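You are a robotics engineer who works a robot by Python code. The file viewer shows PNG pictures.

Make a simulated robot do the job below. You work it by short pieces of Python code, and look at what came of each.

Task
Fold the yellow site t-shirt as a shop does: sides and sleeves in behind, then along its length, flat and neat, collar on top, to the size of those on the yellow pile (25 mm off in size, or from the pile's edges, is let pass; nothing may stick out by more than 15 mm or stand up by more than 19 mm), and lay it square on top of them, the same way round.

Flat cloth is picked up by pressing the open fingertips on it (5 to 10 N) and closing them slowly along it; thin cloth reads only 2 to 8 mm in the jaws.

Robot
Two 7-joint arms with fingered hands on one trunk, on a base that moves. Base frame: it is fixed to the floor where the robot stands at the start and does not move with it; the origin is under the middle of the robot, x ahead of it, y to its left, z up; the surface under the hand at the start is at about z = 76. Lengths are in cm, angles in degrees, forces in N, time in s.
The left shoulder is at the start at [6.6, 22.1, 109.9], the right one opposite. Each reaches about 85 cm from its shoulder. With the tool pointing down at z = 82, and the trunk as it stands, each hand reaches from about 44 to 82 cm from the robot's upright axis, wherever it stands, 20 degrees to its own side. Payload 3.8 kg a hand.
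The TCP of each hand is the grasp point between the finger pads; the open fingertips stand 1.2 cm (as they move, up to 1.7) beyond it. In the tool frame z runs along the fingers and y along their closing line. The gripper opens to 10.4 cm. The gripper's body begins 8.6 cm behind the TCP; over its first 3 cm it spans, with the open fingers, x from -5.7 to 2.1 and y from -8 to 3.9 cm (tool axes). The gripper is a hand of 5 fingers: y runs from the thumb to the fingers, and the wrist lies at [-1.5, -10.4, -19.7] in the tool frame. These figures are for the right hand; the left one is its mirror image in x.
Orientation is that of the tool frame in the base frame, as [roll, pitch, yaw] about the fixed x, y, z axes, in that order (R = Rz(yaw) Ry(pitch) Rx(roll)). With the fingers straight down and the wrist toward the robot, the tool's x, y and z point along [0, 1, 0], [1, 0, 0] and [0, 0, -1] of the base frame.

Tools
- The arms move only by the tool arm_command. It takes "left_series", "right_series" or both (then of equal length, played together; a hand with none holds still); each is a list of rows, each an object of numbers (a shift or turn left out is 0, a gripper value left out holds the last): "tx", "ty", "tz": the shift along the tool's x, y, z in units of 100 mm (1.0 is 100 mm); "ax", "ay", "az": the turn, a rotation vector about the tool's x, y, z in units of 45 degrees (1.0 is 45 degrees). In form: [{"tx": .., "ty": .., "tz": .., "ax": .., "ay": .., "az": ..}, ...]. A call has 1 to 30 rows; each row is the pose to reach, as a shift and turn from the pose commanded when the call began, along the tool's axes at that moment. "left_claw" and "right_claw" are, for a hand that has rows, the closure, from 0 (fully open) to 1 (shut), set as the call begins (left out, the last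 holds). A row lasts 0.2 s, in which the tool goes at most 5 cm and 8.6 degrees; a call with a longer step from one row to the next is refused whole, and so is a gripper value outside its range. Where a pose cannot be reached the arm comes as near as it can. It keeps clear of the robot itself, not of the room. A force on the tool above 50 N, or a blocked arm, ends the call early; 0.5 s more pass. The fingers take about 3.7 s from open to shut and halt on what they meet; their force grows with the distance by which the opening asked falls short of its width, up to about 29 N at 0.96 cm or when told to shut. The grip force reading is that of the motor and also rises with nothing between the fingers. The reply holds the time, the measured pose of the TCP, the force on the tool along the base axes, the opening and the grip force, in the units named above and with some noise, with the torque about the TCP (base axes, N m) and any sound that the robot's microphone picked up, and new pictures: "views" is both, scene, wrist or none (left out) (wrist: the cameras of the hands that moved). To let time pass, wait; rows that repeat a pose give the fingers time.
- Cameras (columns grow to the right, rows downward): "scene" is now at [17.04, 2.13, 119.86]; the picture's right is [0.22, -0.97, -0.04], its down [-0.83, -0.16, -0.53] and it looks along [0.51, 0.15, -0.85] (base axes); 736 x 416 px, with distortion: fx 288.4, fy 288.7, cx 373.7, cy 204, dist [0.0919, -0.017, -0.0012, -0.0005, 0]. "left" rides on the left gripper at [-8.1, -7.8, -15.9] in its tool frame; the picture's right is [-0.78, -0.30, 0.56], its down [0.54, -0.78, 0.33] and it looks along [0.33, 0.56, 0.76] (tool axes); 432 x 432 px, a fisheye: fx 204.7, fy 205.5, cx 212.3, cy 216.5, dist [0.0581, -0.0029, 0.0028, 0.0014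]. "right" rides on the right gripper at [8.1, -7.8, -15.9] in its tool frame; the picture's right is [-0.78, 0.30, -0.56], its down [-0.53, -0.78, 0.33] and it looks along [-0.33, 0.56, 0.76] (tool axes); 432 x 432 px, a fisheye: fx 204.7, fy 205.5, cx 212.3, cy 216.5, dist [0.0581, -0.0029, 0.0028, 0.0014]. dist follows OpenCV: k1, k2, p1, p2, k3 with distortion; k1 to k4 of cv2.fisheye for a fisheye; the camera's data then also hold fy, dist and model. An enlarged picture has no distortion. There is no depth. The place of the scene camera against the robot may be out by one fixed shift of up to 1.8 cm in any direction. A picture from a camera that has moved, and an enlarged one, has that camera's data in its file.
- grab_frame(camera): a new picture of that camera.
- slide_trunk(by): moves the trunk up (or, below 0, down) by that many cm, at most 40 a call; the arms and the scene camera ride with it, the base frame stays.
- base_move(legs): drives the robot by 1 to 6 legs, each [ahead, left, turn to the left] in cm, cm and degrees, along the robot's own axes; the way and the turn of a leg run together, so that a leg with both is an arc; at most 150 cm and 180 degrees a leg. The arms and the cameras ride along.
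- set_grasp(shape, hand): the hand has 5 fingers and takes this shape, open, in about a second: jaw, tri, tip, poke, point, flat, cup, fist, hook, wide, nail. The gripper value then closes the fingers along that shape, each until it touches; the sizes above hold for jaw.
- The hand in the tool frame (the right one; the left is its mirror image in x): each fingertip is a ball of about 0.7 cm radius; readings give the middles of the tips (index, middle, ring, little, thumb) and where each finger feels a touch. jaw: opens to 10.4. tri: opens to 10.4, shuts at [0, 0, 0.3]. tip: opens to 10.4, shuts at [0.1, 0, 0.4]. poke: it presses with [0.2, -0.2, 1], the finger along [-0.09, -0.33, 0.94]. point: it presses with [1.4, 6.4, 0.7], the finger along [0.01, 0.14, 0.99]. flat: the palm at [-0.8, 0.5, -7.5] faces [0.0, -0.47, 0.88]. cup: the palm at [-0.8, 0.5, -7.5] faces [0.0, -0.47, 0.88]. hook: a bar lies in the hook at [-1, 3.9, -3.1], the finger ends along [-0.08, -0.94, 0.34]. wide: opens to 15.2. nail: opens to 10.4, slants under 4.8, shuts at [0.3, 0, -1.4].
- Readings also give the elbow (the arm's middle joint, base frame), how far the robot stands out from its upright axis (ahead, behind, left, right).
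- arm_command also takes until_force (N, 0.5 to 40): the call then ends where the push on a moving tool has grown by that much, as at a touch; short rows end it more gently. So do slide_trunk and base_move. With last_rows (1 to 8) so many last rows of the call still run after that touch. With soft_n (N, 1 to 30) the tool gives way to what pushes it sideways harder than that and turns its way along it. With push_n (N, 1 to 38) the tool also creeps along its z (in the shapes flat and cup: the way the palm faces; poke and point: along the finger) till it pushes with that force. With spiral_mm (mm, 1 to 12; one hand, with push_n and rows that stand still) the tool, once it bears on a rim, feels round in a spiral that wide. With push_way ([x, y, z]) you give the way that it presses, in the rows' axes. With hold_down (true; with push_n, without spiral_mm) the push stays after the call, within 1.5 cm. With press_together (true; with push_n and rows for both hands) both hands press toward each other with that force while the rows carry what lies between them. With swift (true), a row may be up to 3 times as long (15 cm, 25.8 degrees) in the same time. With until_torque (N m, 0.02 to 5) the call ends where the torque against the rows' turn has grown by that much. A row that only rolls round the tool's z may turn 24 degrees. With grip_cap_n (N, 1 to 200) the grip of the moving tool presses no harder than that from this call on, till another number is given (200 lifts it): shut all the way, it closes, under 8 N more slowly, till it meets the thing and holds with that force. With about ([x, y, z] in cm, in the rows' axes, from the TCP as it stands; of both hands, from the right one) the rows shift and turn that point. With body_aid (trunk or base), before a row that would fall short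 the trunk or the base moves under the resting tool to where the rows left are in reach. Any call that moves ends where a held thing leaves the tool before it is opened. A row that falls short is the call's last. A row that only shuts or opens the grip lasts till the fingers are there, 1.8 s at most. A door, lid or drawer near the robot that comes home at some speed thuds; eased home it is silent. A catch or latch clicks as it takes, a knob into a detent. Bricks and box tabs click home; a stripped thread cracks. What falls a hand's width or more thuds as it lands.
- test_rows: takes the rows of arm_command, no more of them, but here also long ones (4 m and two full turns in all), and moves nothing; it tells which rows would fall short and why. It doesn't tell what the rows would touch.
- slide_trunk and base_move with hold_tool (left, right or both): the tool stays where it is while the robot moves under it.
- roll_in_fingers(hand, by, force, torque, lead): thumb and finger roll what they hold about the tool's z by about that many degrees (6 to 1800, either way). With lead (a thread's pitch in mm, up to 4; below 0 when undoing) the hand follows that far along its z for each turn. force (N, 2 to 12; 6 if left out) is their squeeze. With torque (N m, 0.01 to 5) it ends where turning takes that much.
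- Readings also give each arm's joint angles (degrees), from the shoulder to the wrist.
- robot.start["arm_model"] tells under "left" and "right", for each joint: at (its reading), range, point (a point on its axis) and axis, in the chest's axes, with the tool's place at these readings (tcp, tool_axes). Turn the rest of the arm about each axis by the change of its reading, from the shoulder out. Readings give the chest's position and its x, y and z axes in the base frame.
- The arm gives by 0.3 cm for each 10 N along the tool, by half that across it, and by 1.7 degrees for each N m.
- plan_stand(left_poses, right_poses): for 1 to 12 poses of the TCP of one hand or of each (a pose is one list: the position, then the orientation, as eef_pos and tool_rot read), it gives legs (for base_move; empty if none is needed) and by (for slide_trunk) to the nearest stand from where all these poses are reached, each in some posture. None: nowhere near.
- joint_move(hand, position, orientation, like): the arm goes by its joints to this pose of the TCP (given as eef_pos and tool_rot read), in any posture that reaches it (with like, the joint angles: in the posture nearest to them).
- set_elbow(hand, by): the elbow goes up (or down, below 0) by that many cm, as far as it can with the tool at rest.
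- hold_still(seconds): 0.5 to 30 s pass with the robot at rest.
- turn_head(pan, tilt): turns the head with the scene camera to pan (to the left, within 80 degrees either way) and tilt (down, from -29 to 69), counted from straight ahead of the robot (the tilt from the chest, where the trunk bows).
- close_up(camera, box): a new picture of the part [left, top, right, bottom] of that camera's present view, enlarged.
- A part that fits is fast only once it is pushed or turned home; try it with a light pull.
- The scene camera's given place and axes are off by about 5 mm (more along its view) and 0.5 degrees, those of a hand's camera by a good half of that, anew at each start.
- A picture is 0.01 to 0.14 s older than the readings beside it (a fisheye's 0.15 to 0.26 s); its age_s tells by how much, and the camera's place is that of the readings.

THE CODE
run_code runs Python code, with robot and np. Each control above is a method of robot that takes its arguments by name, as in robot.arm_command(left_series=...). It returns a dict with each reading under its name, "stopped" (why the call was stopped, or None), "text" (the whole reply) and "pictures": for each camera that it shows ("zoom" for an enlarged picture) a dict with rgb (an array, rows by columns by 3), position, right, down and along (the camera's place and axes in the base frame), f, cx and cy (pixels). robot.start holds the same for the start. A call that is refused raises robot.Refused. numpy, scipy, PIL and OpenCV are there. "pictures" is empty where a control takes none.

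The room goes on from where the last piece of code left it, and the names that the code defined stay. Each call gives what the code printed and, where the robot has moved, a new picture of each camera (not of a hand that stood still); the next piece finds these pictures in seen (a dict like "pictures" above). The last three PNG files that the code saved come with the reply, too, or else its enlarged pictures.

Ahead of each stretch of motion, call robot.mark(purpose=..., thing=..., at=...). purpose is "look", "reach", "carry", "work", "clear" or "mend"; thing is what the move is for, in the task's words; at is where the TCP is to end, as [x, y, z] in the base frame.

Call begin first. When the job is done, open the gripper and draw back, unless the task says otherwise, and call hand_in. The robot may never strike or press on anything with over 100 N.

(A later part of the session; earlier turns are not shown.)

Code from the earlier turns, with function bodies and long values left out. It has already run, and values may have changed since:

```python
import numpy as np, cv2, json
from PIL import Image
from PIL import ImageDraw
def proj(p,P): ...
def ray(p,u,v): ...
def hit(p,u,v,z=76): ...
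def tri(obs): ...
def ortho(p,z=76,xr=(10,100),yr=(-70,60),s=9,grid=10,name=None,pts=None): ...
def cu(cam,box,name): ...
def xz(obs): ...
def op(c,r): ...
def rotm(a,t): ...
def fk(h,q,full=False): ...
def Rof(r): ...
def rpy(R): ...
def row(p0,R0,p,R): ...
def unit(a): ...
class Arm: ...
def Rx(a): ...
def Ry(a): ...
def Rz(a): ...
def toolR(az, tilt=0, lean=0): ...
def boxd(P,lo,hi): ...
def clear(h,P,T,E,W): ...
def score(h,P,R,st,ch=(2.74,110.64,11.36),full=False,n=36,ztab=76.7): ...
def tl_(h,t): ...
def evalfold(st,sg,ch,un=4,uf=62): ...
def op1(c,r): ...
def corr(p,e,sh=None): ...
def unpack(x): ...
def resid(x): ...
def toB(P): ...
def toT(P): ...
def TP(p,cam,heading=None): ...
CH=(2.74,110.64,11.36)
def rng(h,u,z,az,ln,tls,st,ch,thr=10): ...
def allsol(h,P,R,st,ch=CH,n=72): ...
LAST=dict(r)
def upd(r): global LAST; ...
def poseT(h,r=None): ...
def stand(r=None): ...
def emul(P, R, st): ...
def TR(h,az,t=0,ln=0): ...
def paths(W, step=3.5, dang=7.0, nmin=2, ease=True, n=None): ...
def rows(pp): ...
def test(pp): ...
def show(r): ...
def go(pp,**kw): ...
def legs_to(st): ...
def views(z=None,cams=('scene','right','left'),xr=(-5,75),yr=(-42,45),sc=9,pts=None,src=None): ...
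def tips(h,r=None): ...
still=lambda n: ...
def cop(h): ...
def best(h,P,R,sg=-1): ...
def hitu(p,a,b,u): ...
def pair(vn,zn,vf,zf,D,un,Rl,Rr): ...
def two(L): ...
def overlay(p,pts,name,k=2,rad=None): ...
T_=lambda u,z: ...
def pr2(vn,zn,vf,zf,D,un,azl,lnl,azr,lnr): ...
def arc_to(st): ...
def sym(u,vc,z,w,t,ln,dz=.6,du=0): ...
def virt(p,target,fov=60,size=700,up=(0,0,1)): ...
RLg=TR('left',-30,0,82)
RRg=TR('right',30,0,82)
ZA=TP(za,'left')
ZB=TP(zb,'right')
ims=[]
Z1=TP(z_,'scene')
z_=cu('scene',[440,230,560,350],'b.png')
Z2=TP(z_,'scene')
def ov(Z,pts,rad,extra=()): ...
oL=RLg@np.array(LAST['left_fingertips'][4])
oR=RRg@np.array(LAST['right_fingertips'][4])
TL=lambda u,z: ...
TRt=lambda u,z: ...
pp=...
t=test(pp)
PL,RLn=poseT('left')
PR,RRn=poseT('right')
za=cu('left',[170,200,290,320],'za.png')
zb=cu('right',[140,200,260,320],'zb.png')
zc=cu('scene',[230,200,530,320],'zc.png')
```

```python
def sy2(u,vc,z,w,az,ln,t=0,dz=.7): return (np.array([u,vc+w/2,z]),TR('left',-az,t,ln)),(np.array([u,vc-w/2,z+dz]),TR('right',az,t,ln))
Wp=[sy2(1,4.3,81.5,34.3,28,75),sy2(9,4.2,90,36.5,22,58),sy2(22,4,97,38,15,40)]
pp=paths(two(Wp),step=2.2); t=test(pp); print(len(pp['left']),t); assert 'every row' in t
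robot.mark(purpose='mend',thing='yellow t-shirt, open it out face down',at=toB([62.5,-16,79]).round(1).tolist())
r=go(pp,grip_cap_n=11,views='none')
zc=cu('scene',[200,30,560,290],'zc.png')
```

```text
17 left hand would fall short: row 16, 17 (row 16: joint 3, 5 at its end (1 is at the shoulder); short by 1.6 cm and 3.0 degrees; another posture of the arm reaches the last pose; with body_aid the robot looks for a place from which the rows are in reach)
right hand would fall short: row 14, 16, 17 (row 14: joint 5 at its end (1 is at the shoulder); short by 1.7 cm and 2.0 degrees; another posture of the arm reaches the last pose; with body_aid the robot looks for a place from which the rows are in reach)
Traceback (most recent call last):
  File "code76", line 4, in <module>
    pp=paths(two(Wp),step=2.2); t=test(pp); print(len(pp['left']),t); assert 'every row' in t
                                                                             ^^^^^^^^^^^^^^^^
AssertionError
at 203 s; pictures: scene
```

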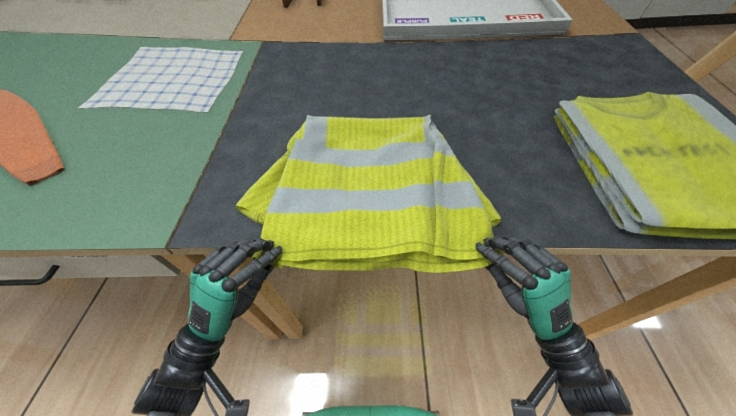

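```python
st=stand()
def far(L,du): return [tuple((P-[du,0,0],R) for P,R in x) for x in L]
for az in((30,30,28,20,12),(33,38,38,28,15),(35,45,45,35,25),(30,35,35,30,25)):
  for ln in((75,58,40,36,36),(70,45,30,30,36)):
    Wp=[sy2(1,4.3,81.5,34.3,az[0],ln[0]),sy2(9,4.2,90,36.5,az[1],ln[1]),sy2(22,4,97,38,az[2],ln[2])]
    W2=[sy2(54,4,88,39,az[3],ln[3]),sy2(62,4,79,39,az[4],ln[4])]
    pp=paths(two(Wp+far(W2,22)),n=30); print(az,ln,test(pp)[:230])
```

```text
(30, 30, 28, 20, 12) (75, 58, 40, 36, 36) every row is in reach
(30, 30, 28, 20, 12) (70, 45, 30, 30, 36) left hand would fall short: row 15, 16, 17, 18, 19 (row 15: joint 3, 5 at its end (1 is at the shoulder); short by 2.1 cm and 3.0 degrees; another posture of the arm reaches the last pose; with body_aid the robot looks for a place
(33, 38, 38, 28, 15) (75, 58, 40, 36, 36) every row is in reach
(33, 38, 38, 28, 15) (70, 45, 30, 30, 36) every row is in reach
(35, 45, 45, 35, 25) (75, 58, 40, 36, 36) every row is in reach
(35, 45, 45, 35, 25) (70, 45, 30, 30, 36) every row is in reach
(30, 35, 35, 30, 25) (75, 58, 40, 36, 36) every row is in reach
(30, 35, 35, 30, 25) (70, 45, 30, 30, 36) right hand would fall short: row 12 (row 12: the arm can't take that pose from this posture; short by 1.7 cm and 2.0 degrees; another posture of the arm reaches the last pose; with body_aid the robot looks for a place from which t
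at 203 s; pictures: scene
```

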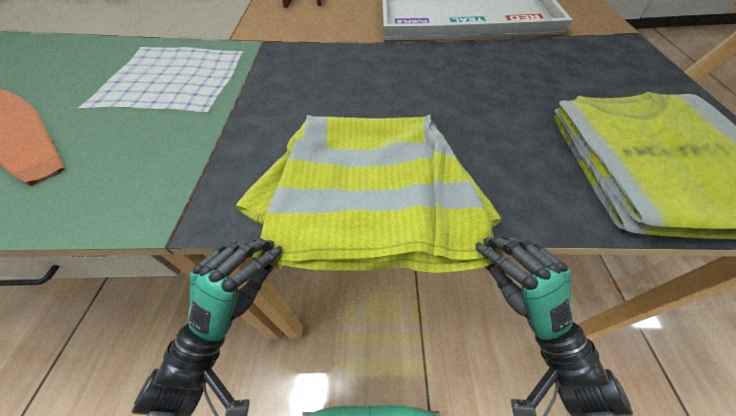

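```python
Wp=[sy2(1,4.3,81.5,34.3,33,75),sy2(9,4.2,90,36.5,38,58),sy2(22,4,97,38,38,40)]
pp=paths(two(Wp),step=2.2); t=test(pp); print(len(pp['left']),t); assert 'every row' in t
robot.mark(purpose='mend',thing='yellow t-shirt, open it out face down',at=toB([62.5,-16,79]).round(1).tolist())
r=go(pp,grip_cap_n=11,views='none')
zc=cu('scene',[200,30,560,290],'zc.png')
```

```text
17 every row is in reach
t 207.2 stopped: None stand [-42.1   6.7   0.3] chest 110.63
  left [22.05 23.12 96.85] z-axis [ 0.5  -0.4  -0.77] F [ 0.6 -1.4 -0.4] gap 0.0 grip 11.0 q [ 115.   65. -114.  104.  161.   -1.  -68.]
  right [ 22.04 -14.94  97.7 ] z-axis [ 0.5   0.39 -0.77] F [-0.6  1.3  0. ] gap 0.0 grip 11.1 q [ 65.  68. -52. 102. 105. -21. -27.]
   left joints allow a turn about the tool's z of : [160.0, -20.0]
   right joints allow a turn about the tool's z of : [0.0, -160.0]
at 208 s; pictures: scene, right, left, zc.png
```

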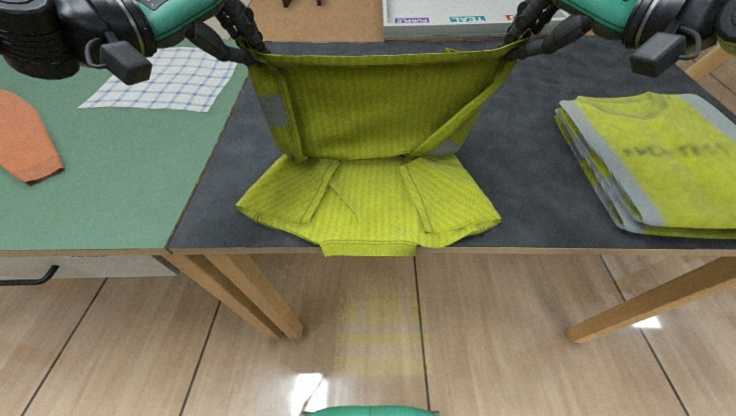

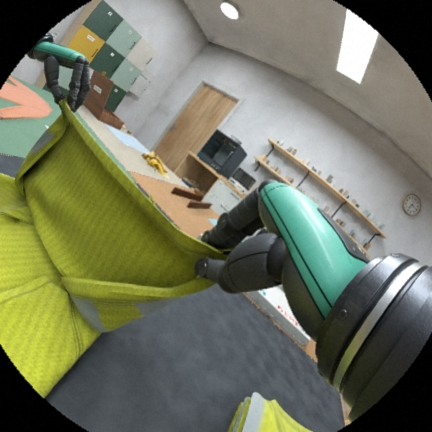

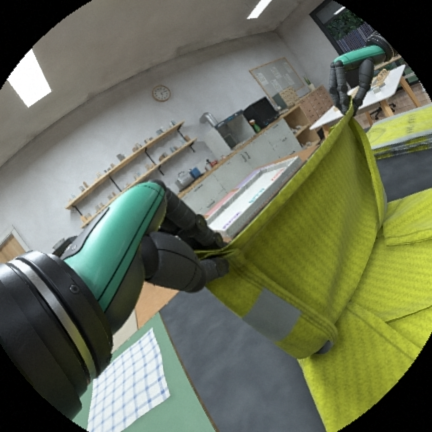

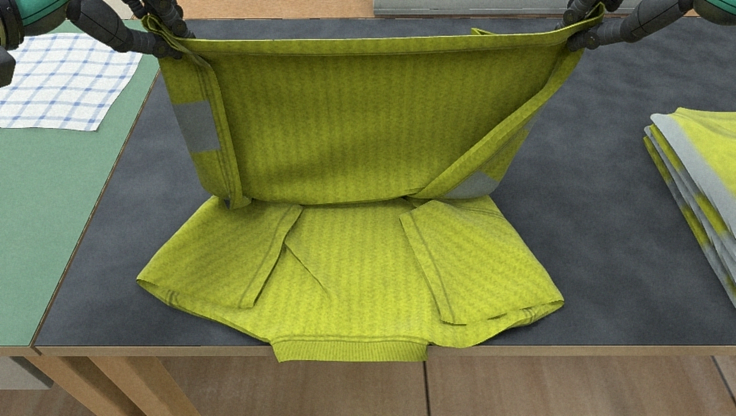

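```python
r=upd(robot.base_move(legs=[[21.5,0,0]])); show(r)
W2=[sy2(54,4,88.5,37.8,28,36),sy2(61.5,4,80,37.8,15,36)]
pp=paths(two(W2),step=1.8); t=test(pp); print(len(pp['left']),t)
if 'every row' in t:
    r=go(pp,views='none')
    ortho(TP(robot.grab_frame(camera='scene')['pictures']['scene'],'scene'),z=76.9,xr=(-8,72),yr=(-28,38),s=12,grid=5,name='o0.png')
```

```text
t 210.4 stopped: None stand [-19.5   6.6   0.1] chest 110.62
  left [43.89 23.17 96.91] z-axis [ 0.5  -0.4  -0.77] F [ 0.5 -1.4 -0.3] gap 0.0 grip 11.0 q [ 115.   65. -114.  104.  161.   -1.  -68.]
  right [ 43.75 -14.89  97.7 ] z-axis [ 0.51  0.39 -0.77] F [-0.6  1.1  0. ] gap 0.0 grip 10.5 q [ 65.  69. -52. 102. 105. -21. -27.]
16 every row is in reach
t 214.7 stopped: None stand [-19.5   6.6   0.1] chest 110.62
  left [61.5  22.84 79.91] z-axis [ 0.57 -0.15 -0.81] F [ 0.  -1.1 -0.2] gap 0.0 grip 10.9 q [  88.   23. -107.   45.  139.   10.  -39.]
  right [ 61.56 -14.86  80.64] z-axis [ 0.57  0.16 -0.81] F [-0.4  0.9  0.4] gap 0.0 grip 11.1 q [ 72.  28. -63.  46.  73.  -7. -10.]
   left joints allow a turn about the tool's z of : [0.0, -10.0]
   right joints allow a turn about the tool's z of : [0.0, 0.0]
at 215 s; pictures: scene, right, left, o0.png
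```

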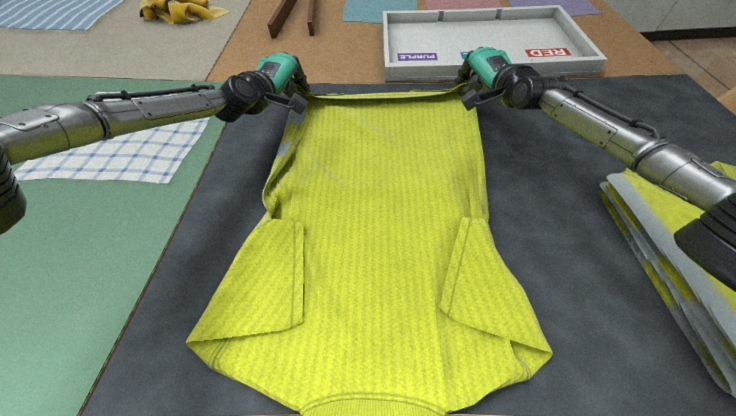

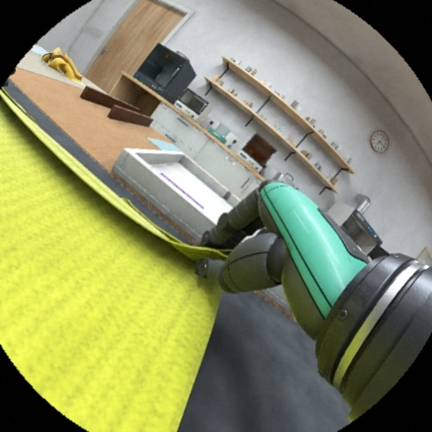

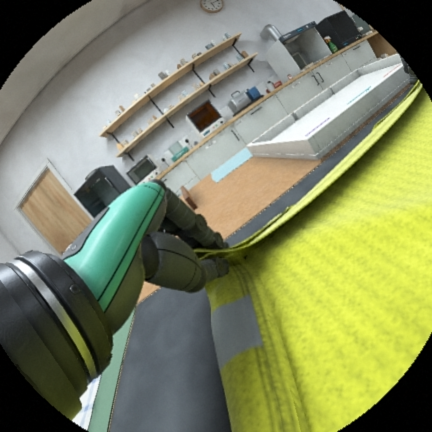

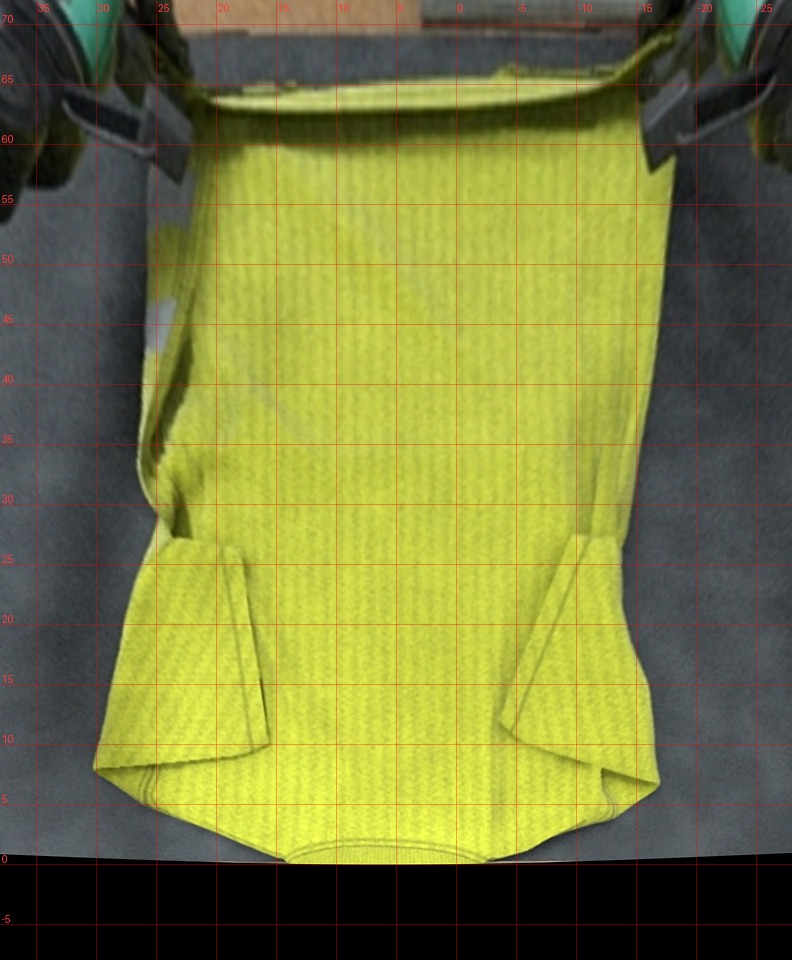

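```python
zc=cu('scene',[170,200,570,416],'zc.png'); Image.fromarray(zc['rgb']).resize((1472,832),Image.LANCZOS).save('zc.png')
zd=cu('scene',[240,70,510,230],'zd.png'); Image.fromarray(zd['rgb']).resize((1472,832),Image.LANCZOS).save('zd.png')
za=cu('left',[170,200,330,380],'za.png'); zb=cu('right',[90,180,260,340],'zb.png')
Image.fromarray(np.hstack([za['rgb'],zb['rgb']])).resize((1500,750),Image.LANCZOS).save('za.png')
import os
for f in('zc.png','zd.png','za.png'): Image.open(f).save('v_'+f)
```

```text
at 215 s; pictures: v_zc.png, v_zd.png, v_za.png
```

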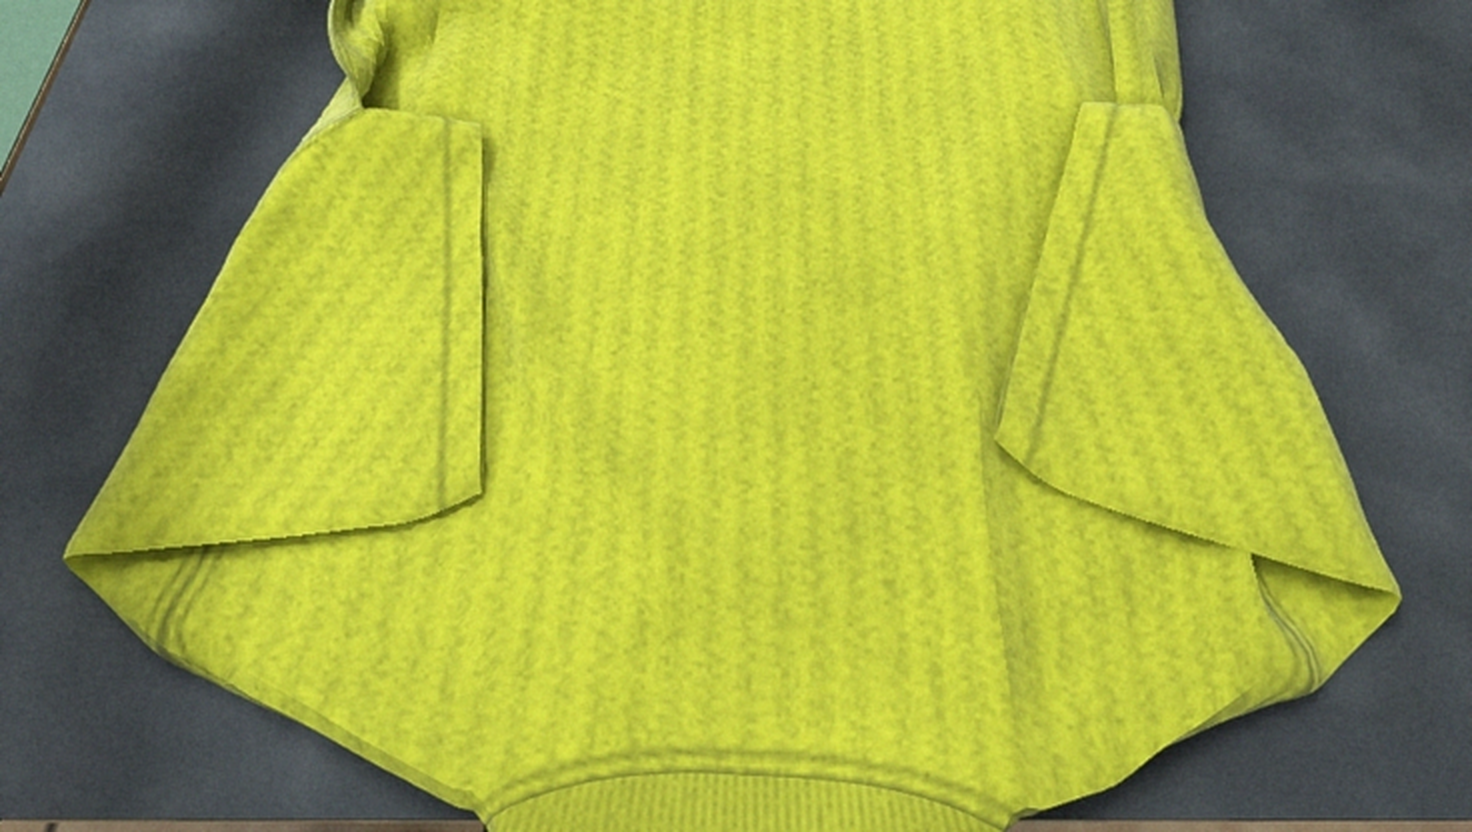

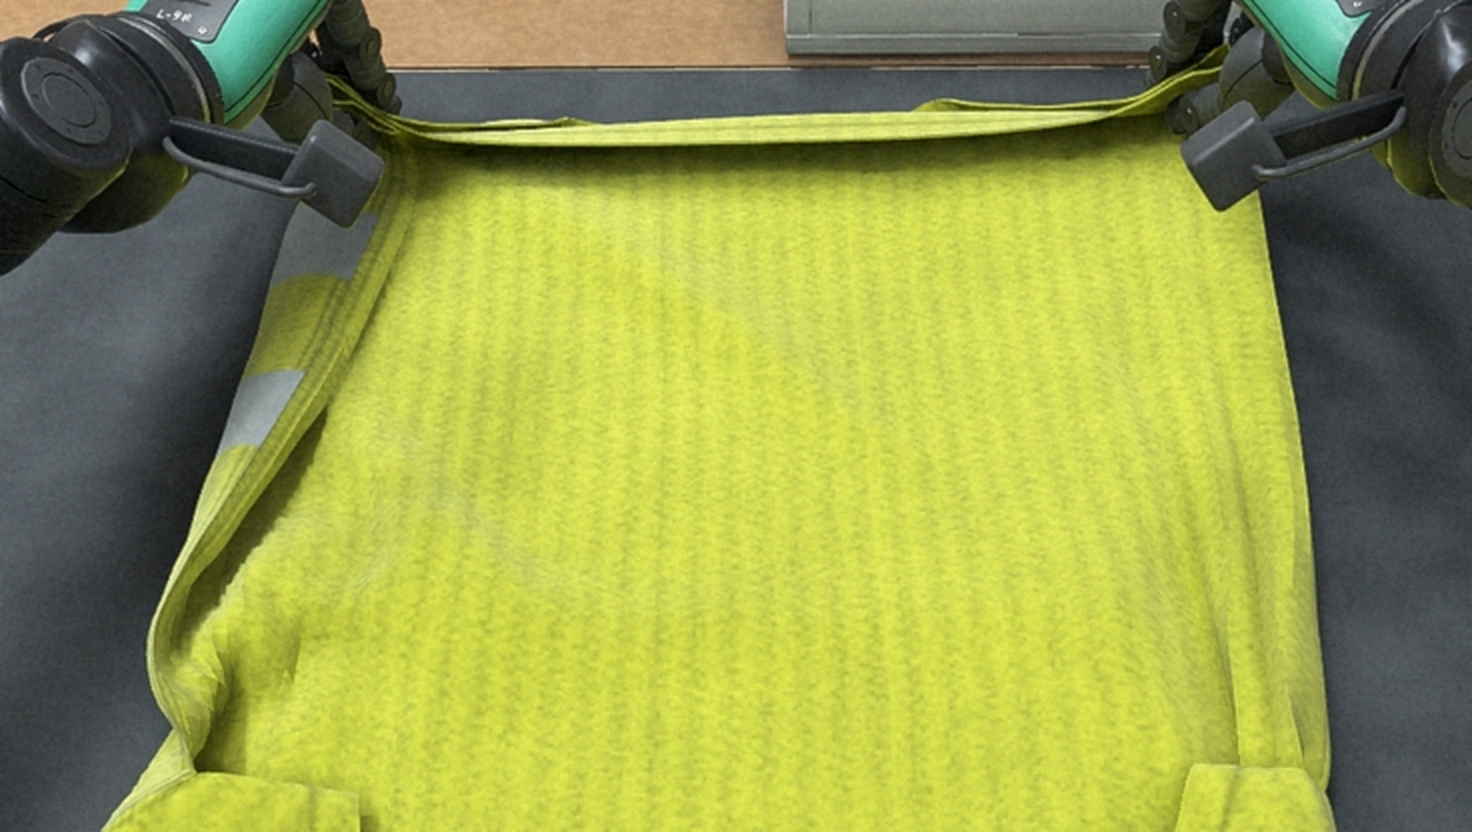

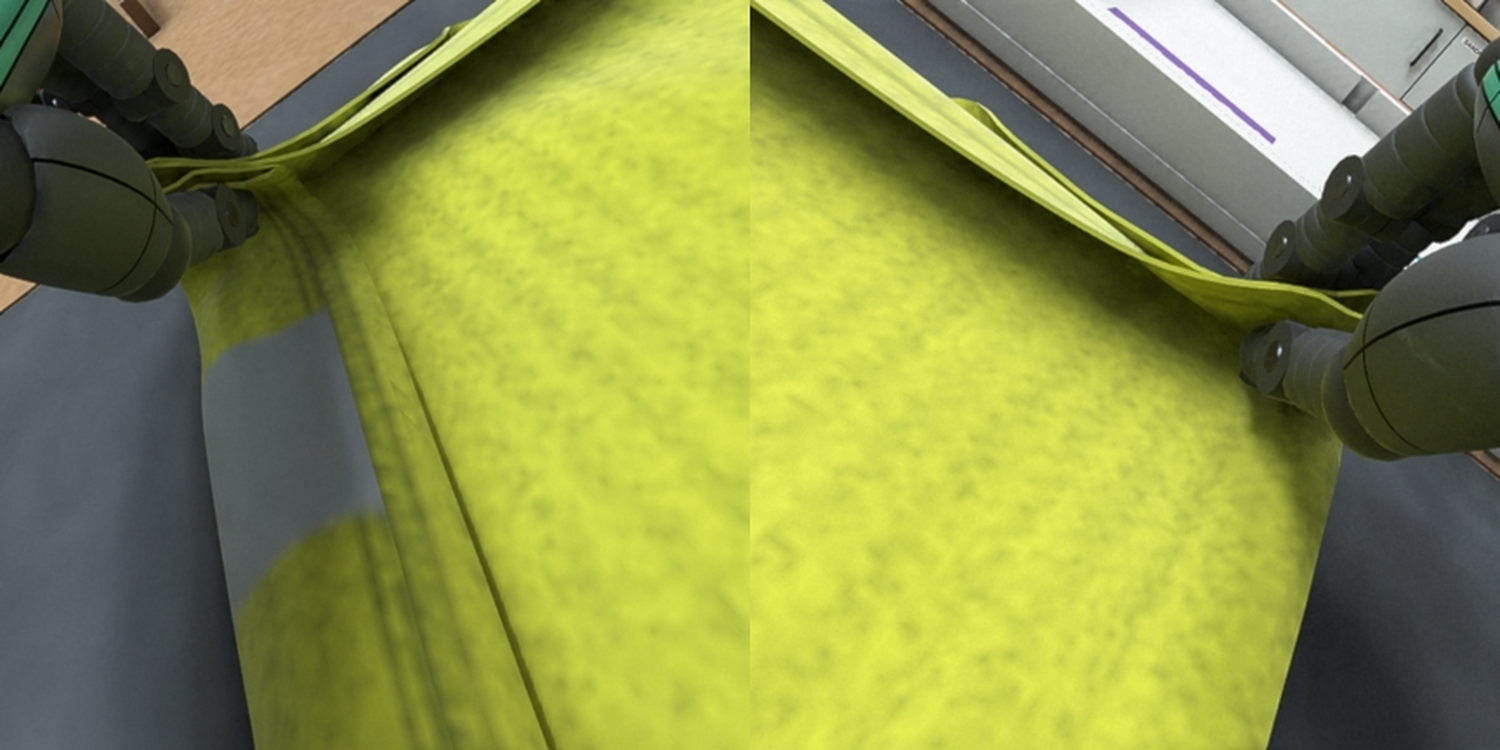

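```python
import inspect
r=robot.grab_frame(camera='scene')
print(r['text'][:1500])
pic=TP(r['pictures']['scene'],'scene')
from PIL import Image
Image.fromarray(r['pictures']['scene']['rgb']).resize((1472,832)).save('s.png')
```

```text
<lambda> (n)
taken
at 215 s; pictures: s.png
```

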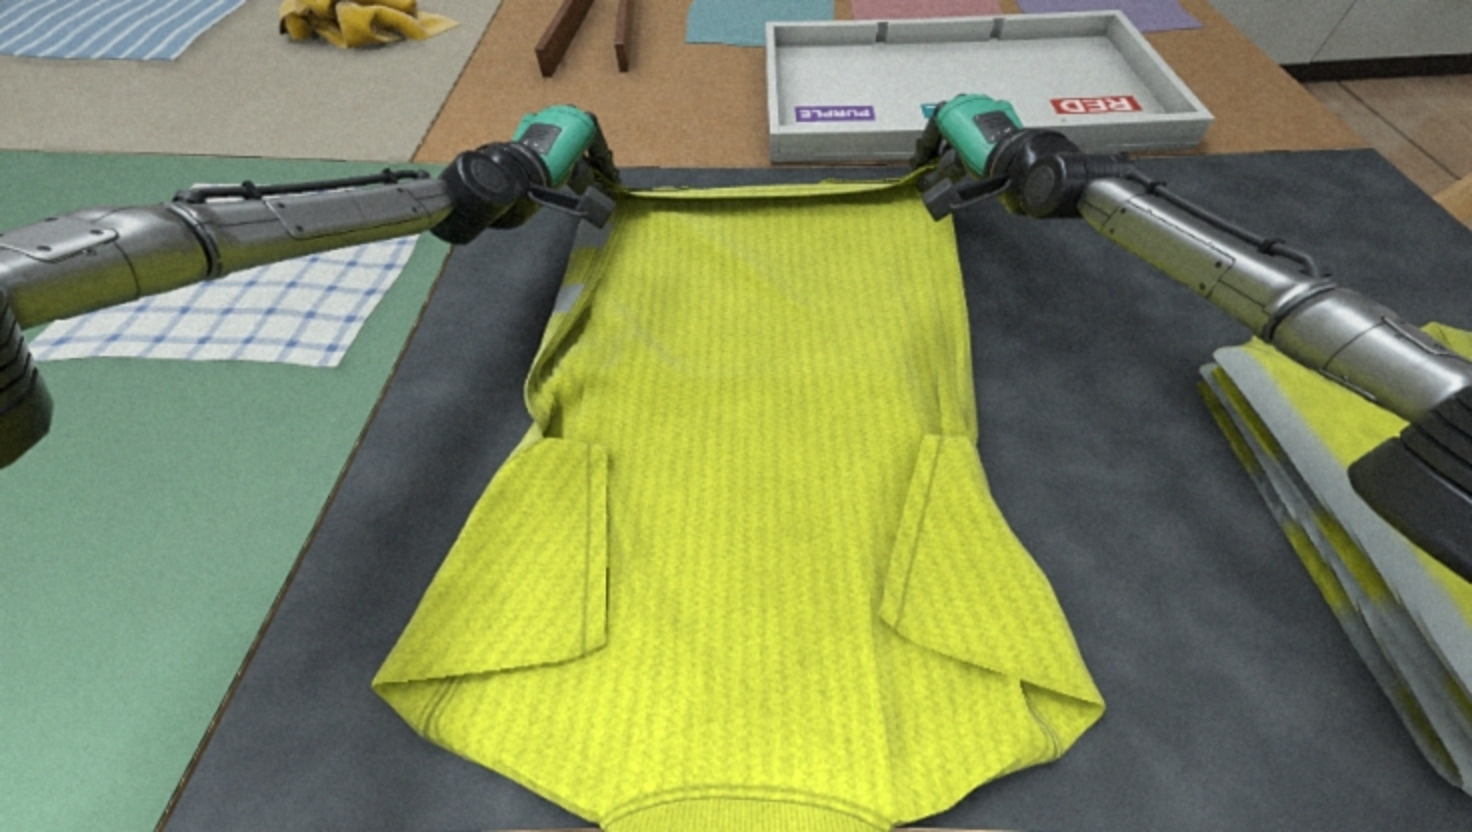

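```python
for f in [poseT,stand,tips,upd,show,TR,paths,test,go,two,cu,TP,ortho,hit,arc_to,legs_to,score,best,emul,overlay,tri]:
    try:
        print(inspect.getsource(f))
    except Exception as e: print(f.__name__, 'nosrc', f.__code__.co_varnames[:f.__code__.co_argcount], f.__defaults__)
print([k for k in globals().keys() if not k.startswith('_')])
ortho(pic,z=76.8,xr=(-5,75),yr=(-40,45),s=12,grid=5,name='o.png')
cu('scene',[230,40,370,240],'a.png')
cu('scene',[420,40,560,240],'b.png')
```

```text
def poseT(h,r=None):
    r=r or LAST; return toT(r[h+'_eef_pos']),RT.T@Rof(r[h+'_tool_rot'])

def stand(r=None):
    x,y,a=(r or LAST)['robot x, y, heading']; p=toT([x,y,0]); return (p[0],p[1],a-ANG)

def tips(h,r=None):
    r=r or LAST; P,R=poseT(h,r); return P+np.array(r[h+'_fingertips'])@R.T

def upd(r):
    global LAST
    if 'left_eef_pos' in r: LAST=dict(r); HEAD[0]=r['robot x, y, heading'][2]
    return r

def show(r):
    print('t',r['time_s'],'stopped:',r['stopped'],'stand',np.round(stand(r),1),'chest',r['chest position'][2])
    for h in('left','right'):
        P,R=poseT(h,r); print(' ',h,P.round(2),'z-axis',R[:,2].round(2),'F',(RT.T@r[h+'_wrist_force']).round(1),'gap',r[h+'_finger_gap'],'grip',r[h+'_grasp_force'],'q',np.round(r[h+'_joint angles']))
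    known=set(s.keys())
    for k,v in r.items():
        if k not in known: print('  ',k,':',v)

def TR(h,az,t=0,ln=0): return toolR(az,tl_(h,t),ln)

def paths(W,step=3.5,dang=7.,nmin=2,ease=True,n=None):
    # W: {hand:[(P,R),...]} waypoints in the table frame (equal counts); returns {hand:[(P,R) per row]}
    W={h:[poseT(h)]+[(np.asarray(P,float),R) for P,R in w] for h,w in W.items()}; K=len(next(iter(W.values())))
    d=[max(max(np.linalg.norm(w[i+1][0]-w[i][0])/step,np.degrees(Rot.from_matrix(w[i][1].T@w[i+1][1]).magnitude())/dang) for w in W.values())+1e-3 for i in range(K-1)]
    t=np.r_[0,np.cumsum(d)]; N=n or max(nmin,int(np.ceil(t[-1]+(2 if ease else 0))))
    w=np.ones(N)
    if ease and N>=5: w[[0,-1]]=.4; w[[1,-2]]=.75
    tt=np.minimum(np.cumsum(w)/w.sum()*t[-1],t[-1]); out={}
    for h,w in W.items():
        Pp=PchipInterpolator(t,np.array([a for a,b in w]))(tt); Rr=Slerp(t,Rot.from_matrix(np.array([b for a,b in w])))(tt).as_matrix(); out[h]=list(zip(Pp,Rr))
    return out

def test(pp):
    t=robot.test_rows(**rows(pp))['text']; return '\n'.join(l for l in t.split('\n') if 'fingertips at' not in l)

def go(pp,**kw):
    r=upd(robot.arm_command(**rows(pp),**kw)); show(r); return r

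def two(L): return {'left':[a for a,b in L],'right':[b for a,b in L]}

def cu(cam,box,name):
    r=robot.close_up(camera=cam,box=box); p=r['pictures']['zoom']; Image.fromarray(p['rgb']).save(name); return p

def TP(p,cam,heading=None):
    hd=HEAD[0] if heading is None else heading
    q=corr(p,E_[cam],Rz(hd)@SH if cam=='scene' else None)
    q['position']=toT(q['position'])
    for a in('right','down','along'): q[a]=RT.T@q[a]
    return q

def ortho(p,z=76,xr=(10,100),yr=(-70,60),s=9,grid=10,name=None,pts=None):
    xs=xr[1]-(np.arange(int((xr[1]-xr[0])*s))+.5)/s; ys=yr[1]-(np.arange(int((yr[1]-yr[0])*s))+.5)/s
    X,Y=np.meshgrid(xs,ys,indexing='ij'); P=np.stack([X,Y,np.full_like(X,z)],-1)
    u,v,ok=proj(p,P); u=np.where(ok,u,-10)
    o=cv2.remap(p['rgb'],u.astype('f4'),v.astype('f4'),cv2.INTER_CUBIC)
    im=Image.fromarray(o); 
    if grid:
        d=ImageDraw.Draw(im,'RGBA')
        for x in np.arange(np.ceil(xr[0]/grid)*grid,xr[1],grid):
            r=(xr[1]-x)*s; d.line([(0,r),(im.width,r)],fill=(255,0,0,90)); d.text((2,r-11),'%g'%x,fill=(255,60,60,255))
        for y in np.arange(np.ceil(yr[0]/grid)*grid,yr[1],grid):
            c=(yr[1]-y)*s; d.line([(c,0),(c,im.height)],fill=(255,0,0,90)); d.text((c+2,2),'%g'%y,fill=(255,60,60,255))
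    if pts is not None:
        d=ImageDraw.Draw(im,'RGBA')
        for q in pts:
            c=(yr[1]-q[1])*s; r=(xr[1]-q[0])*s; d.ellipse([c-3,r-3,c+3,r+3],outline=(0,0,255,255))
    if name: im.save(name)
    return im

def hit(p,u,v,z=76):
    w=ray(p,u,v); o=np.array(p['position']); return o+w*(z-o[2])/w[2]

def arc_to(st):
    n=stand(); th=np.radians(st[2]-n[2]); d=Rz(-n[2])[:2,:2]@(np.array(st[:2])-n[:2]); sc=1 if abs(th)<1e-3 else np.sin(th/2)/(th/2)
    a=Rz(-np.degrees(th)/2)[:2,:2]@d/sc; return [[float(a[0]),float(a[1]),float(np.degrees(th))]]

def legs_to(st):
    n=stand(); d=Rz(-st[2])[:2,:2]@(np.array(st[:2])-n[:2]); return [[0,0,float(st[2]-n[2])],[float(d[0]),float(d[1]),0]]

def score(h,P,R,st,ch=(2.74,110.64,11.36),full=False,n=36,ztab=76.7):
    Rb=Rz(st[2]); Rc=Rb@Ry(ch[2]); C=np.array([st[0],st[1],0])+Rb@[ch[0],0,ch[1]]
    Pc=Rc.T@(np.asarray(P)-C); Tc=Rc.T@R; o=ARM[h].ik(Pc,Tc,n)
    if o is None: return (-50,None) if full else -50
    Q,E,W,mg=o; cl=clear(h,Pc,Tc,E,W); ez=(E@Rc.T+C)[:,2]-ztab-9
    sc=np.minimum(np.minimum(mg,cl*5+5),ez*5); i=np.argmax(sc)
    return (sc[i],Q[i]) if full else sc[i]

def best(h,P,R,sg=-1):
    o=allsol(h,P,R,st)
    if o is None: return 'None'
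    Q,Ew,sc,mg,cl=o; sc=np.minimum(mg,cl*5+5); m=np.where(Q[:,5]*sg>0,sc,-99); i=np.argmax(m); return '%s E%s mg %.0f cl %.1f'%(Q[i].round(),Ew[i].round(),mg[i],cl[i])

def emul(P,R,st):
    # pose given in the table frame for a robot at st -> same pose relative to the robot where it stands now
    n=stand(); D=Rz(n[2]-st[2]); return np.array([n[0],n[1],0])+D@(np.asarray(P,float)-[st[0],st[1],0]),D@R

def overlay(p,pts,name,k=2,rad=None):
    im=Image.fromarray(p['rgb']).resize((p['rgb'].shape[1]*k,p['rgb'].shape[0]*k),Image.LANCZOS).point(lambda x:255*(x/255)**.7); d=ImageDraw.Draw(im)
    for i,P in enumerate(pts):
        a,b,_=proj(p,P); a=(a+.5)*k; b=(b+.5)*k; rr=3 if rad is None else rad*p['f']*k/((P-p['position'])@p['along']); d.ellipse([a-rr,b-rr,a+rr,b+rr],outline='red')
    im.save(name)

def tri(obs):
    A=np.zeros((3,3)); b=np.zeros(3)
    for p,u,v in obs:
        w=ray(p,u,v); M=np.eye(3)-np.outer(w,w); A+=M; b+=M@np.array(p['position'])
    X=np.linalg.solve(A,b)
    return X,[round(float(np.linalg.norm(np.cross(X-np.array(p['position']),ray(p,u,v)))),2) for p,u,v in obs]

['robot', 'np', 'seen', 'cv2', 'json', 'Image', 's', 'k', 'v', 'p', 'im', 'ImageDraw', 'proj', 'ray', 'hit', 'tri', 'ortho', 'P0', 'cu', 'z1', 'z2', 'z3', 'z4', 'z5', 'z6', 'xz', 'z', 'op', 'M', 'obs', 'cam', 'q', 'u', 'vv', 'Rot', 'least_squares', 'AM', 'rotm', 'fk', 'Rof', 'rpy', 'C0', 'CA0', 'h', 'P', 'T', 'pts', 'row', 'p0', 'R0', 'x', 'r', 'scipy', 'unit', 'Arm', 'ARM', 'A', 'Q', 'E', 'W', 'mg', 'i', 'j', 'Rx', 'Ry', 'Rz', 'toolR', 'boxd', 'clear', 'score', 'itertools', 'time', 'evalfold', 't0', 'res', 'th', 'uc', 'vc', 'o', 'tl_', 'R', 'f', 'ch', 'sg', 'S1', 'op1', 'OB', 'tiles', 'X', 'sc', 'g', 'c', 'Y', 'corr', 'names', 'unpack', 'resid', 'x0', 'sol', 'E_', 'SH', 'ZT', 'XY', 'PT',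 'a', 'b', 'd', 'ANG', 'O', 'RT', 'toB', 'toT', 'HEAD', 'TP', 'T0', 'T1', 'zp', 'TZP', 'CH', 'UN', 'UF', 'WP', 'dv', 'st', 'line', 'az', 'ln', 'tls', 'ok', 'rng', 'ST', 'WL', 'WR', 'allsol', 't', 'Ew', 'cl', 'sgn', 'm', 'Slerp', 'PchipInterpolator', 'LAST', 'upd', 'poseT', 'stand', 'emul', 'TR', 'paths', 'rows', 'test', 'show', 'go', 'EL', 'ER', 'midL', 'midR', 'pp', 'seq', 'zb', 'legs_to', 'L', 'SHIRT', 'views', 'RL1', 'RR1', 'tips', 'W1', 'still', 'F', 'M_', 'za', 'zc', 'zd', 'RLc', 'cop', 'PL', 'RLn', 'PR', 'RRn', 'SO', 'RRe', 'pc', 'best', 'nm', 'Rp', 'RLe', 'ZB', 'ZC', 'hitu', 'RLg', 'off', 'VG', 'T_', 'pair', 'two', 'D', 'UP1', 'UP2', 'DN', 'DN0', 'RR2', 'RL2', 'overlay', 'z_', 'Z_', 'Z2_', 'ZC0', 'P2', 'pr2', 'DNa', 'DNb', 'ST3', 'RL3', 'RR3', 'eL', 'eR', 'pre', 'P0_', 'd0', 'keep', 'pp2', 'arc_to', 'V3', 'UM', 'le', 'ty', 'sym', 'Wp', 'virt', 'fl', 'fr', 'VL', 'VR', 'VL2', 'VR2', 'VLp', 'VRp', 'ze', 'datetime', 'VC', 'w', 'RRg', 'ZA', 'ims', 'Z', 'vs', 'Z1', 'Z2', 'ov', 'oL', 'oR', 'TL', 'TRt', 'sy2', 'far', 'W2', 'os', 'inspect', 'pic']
at 215 s; pictures: o.png, a.png, b.png
```

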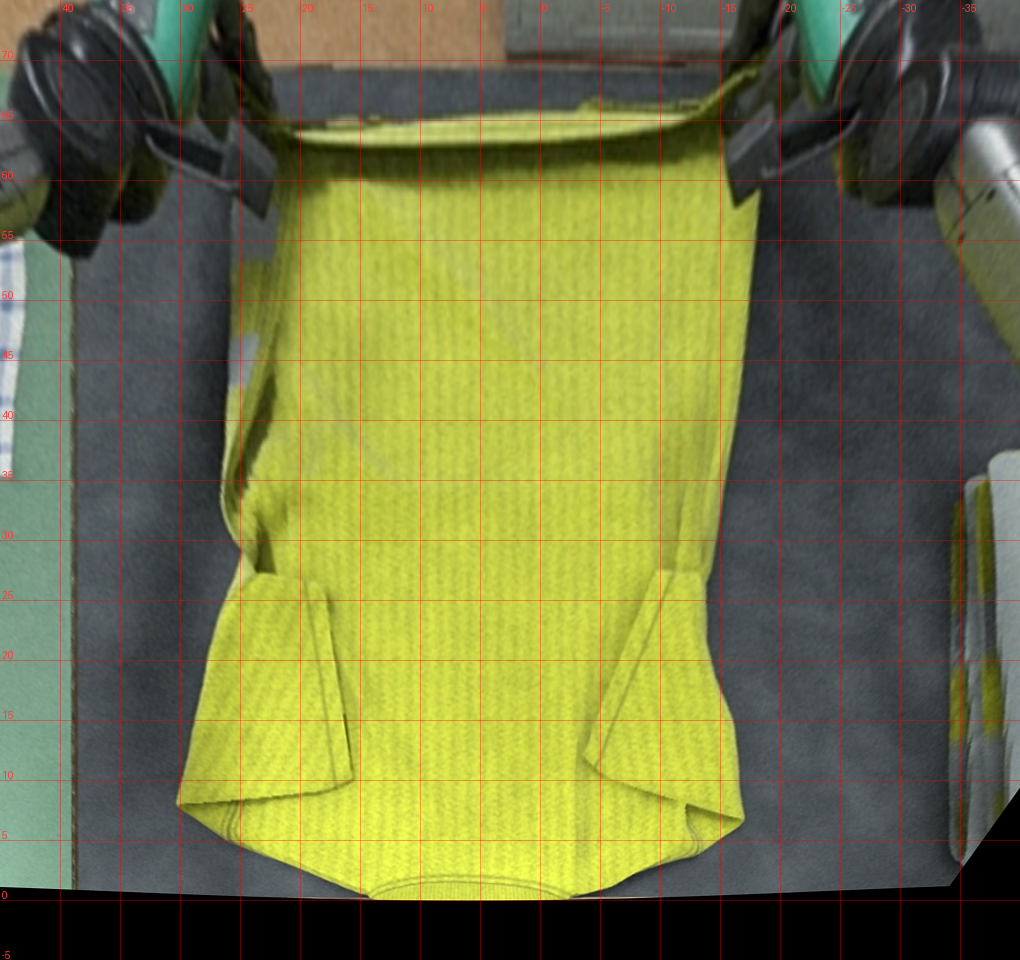

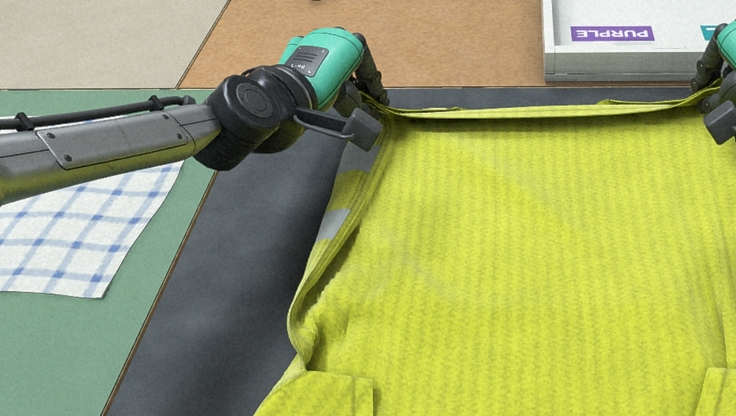

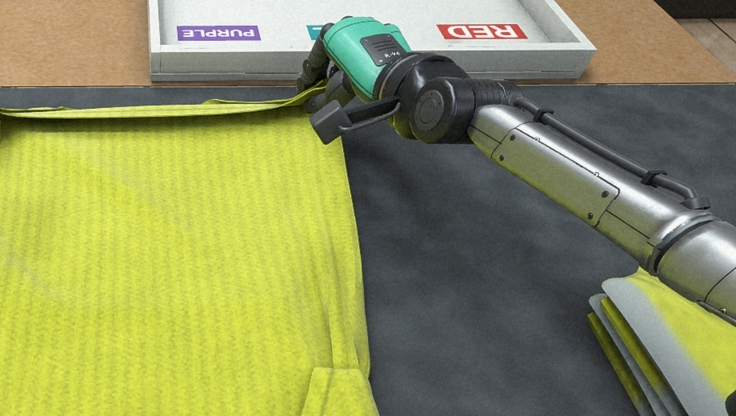

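```python
ims=[]
for h in('left','right'):
    p=robot.grab_frame(camera=h)['pictures'][h]; ims.append(np.array(Image.fromarray(p['rgb']).resize((864,864),Image.LANCZOS)))
Image.fromarray(np.hstack(ims)).save('w.png')
show(LAST); print(LAST['text'])
for h in('left','right'): print(tips(h).round(1))
print(CH)
```

```text
t 214.7 stopped: None stand [-19.5   6.6   0.1] chest 110.62
  left [61.5  22.84 79.91] z-axis [ 0.57 -0.15 -0.81] F [ 0.  -1.1 -0.2] gap 0.0 grip 10.9 q [  88.   23. -107.   45.  139.   10.  -39.]
  right [ 61.56 -14.86  80.64] z-axis [ 0.57  0.16 -0.81] F [-0.4  0.9  0.4] gap 0.0 grip 11.1 q [ 72.  28. -63.  46.  73.  -7. -10.]
   left joints allow a turn about the tool's z of : [0.0, -10.0]
   right joints allow a turn about the tool's z of : [0.0, 0.0]
time_s: 214.7
left_eef_pos: [92.53, 27.56, 79.91]
left_tool_rot: [143.8, 0.1, 67.4]
left_wrist_force: [-0.1, -1.1, -0.2]
left_wrist_torque: [-0.01, 0.03, -0.01]
left_finger_gap: 0.0
left_grasp_force: 10.9
left_shape: jaw
left_fingertips: [[-0.78, 0.11, 0.38], [1.1, 0.06, 0.4], [2.69, -0.05, 0.02], [4.3, 0.25, -1.35], [-0.08, -1.17, 0.38]]
left_joint angles: [88.3, 23.4, -107.0, 45.1, 138.8, 9.6, -39.2]
left_elbow: [46.92, 48.81, 102.82]
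right_eef_pos: [87.6, -9.82, 80.64]
right_tool_rot: [143.9, -0.1, 97.7]
right_wrist_force: [-0.3, 0.9, 0.4]
right_wrist_torque: [0.0, 0.09, 0.0]
right_finger_gap: 0.0
right_grasp_force: 11.1
right_shape: jaw
right_fingertips: [[0.82, 0.33, 0.34], [-1.03, 0.33, 0.46], [-2.82, -0.05, -0.08], [-4.17, 0.24, -1.19], [0.16, -1.15, 0.38]]
right_joint angles: [71.5, 28.0, -63.1, 45.6, 73.4, -6.9, -10.3]
right_elbow: [35.8, -14.92, 97.6]
left joints allow a turn about the tool's z of: [0.0, -10.0]
right joints allow a turn about the tool's z of: [0.0, 0.0]
trunk travel left (down, up): [-18.2, 27.5]
robot x, y, heading: [10.12, 22.19, -7.5]
stands out: [84.0, 37.0, 38.0, 40.0]
chest position: [12.28, 21.84, 110.62]
chest axes: [[0.9725, -0.1247, -0.1969], [0.1272, 0.9919, 0.0], [0.1953, -0.0251, 0.9804]]
head pan, tilt: [0.0, 42.0]
[[61.6 22.  79.7]
 [62.1 23.8 79.6]
 [62.2 25.4 79.9]
 [62.  27.2 81.1]
 [60.8 23.  78.9]]
[[ 61.8 -13.9  80.6]
 [ 62.3 -15.7  80.5]
 [ 62.2 -17.6  80.7]
 [ 62.2 -19.   81.7]
 [ 60.8 -14.9  79.7]]
(2.74, 110.64, 11.36)
at 215 s; pictures: w.png
```

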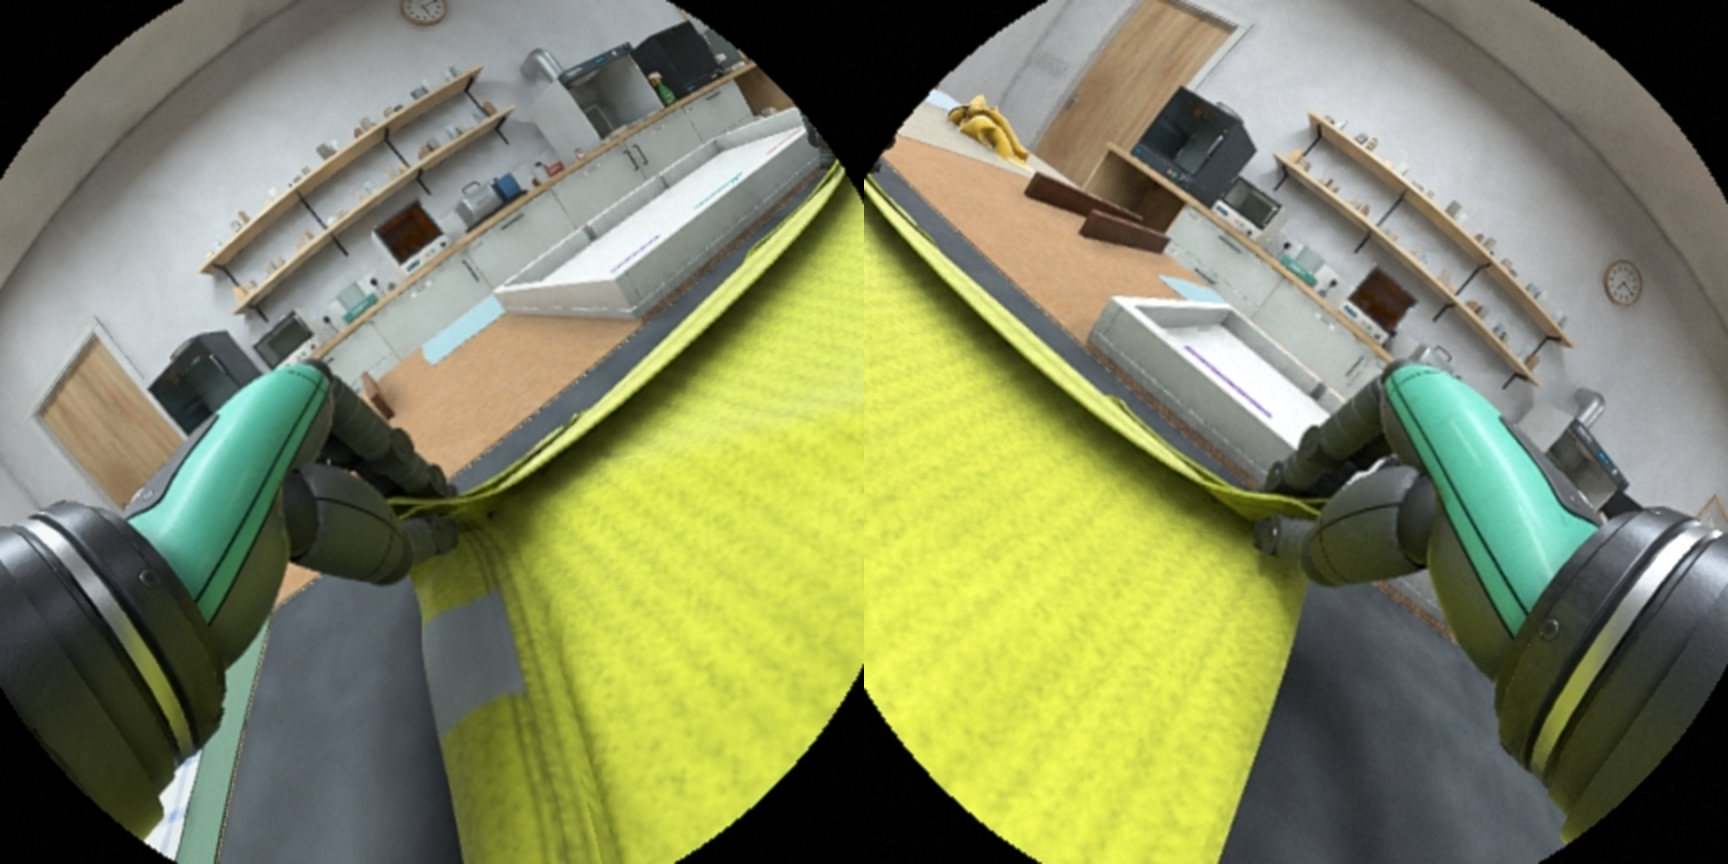

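```python
C_=5.0
for us in(-30,-34,-38,-42):
  for az in(0,15,30,45,60):
    out=[]
    for h,sg in(('left',1),('right',-1)):
        R=TR(h,-sg*az,0,1.5)
        out.append([round(float(score(h,np.array([u,C_+sg*w,z]),R,(us,C_,0)))) for u,w,z in[(14,13,77),(14,24,92),(15,35,80),(15,14,98),(15,-7.5,79)]])
    print(us,az,out)
```

```text
-30 0 [[12, 3, 16, 9, 34], [12, 3, 16, 9, 34]]
-30 15 [[12, 6, 20, 9, 32], [12, 6, 20, 9, 32]]
-30 30 [[14, 10, 26, 12, 31], [14, 10, 26, 12, 31]]
-30 45 [[18, 16, 32, 16, 32], [18, 16, 32, 16, 32]]
-30 60 [[23, 22, 39, 21, 35], [23, 22, 39, 21, 35]]
-34 0 [[19, 12, 24, 17, 34], [19, 12, 24, 17, 34]]
-34 15 [[20, 14, 28, 17, 39], [20, 14, 28, 17, 39]]
-34 30 [[22, 18, 34, 20, 38], [22, 18, 34, 20, 38]]
-34 45 [[26, 24, 40, 25, 40], [26, 24, 40, 24, 40]]
-34 60 [[32, 31, 48, 30, 44], [32, 31, 48, 30, 44]]
-38 0 [[27, 20, 32, 25, 35], [27, 20, 32, 25, 35]]
-38 15 [[28, 23, 36, 26, 41], [28, 23, 36, 26, 41]]
-38 30 [[31, 27, 42, 29, 45], [31, 27, 42, 29, 45]]
-38 45 [[35, 33, 49, 34, 47], [35, 33, 49, 34, 47]]
-38 60 [[41, 40, 54, 40, 48], [41, 40, 54, 40, 48]]
-42 0 [[36, 29, 41, 34, 34], [36, 29, 41, 34, 34]]
-42 15 [[37, 32, 45, 35, 39], [37, 32, 45, 35, 39]]
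-42 30 [[40, 37, 51, 38, 42], [40, 37, 51, 38, 42]]
-42 45 [[45, 43, 59, 44, 44], [45, 43, 59, 44, 44]]
-42 60 [[51, 50, 57, 50, 43], [51, 50, 57, 50, 43]]
at 215 s; pictures: none, as the robot has not moved
```

```python
PL,RL=poseT('left'); PR,RR=poseT('right')
robot.mark(purpose='mend',thing='yellow t-shirt hem',at=toB(PR+[-0.3,-2.7,-0.8]).tolist())
pp={'left':[(PL,RL)]*5,'right':[(PR,RR)]*5}
pp={'left':[(PL+[0,0,0.08*i],RL) for i in range(1,6)]}
print(test(pp))
W={'left':[(PL+[-2.5,2,6],RL),(PL+[-6,3,10],RL)],'right':[(PR+[-0.2,-1.5,-0.3],RR),(PR+[-0.3,-2.7,-0.5],RR)]}
print(test(paths(W)))
```

```text
every row is in reach
every row is in reach
at 215 s; pictures: scene
```

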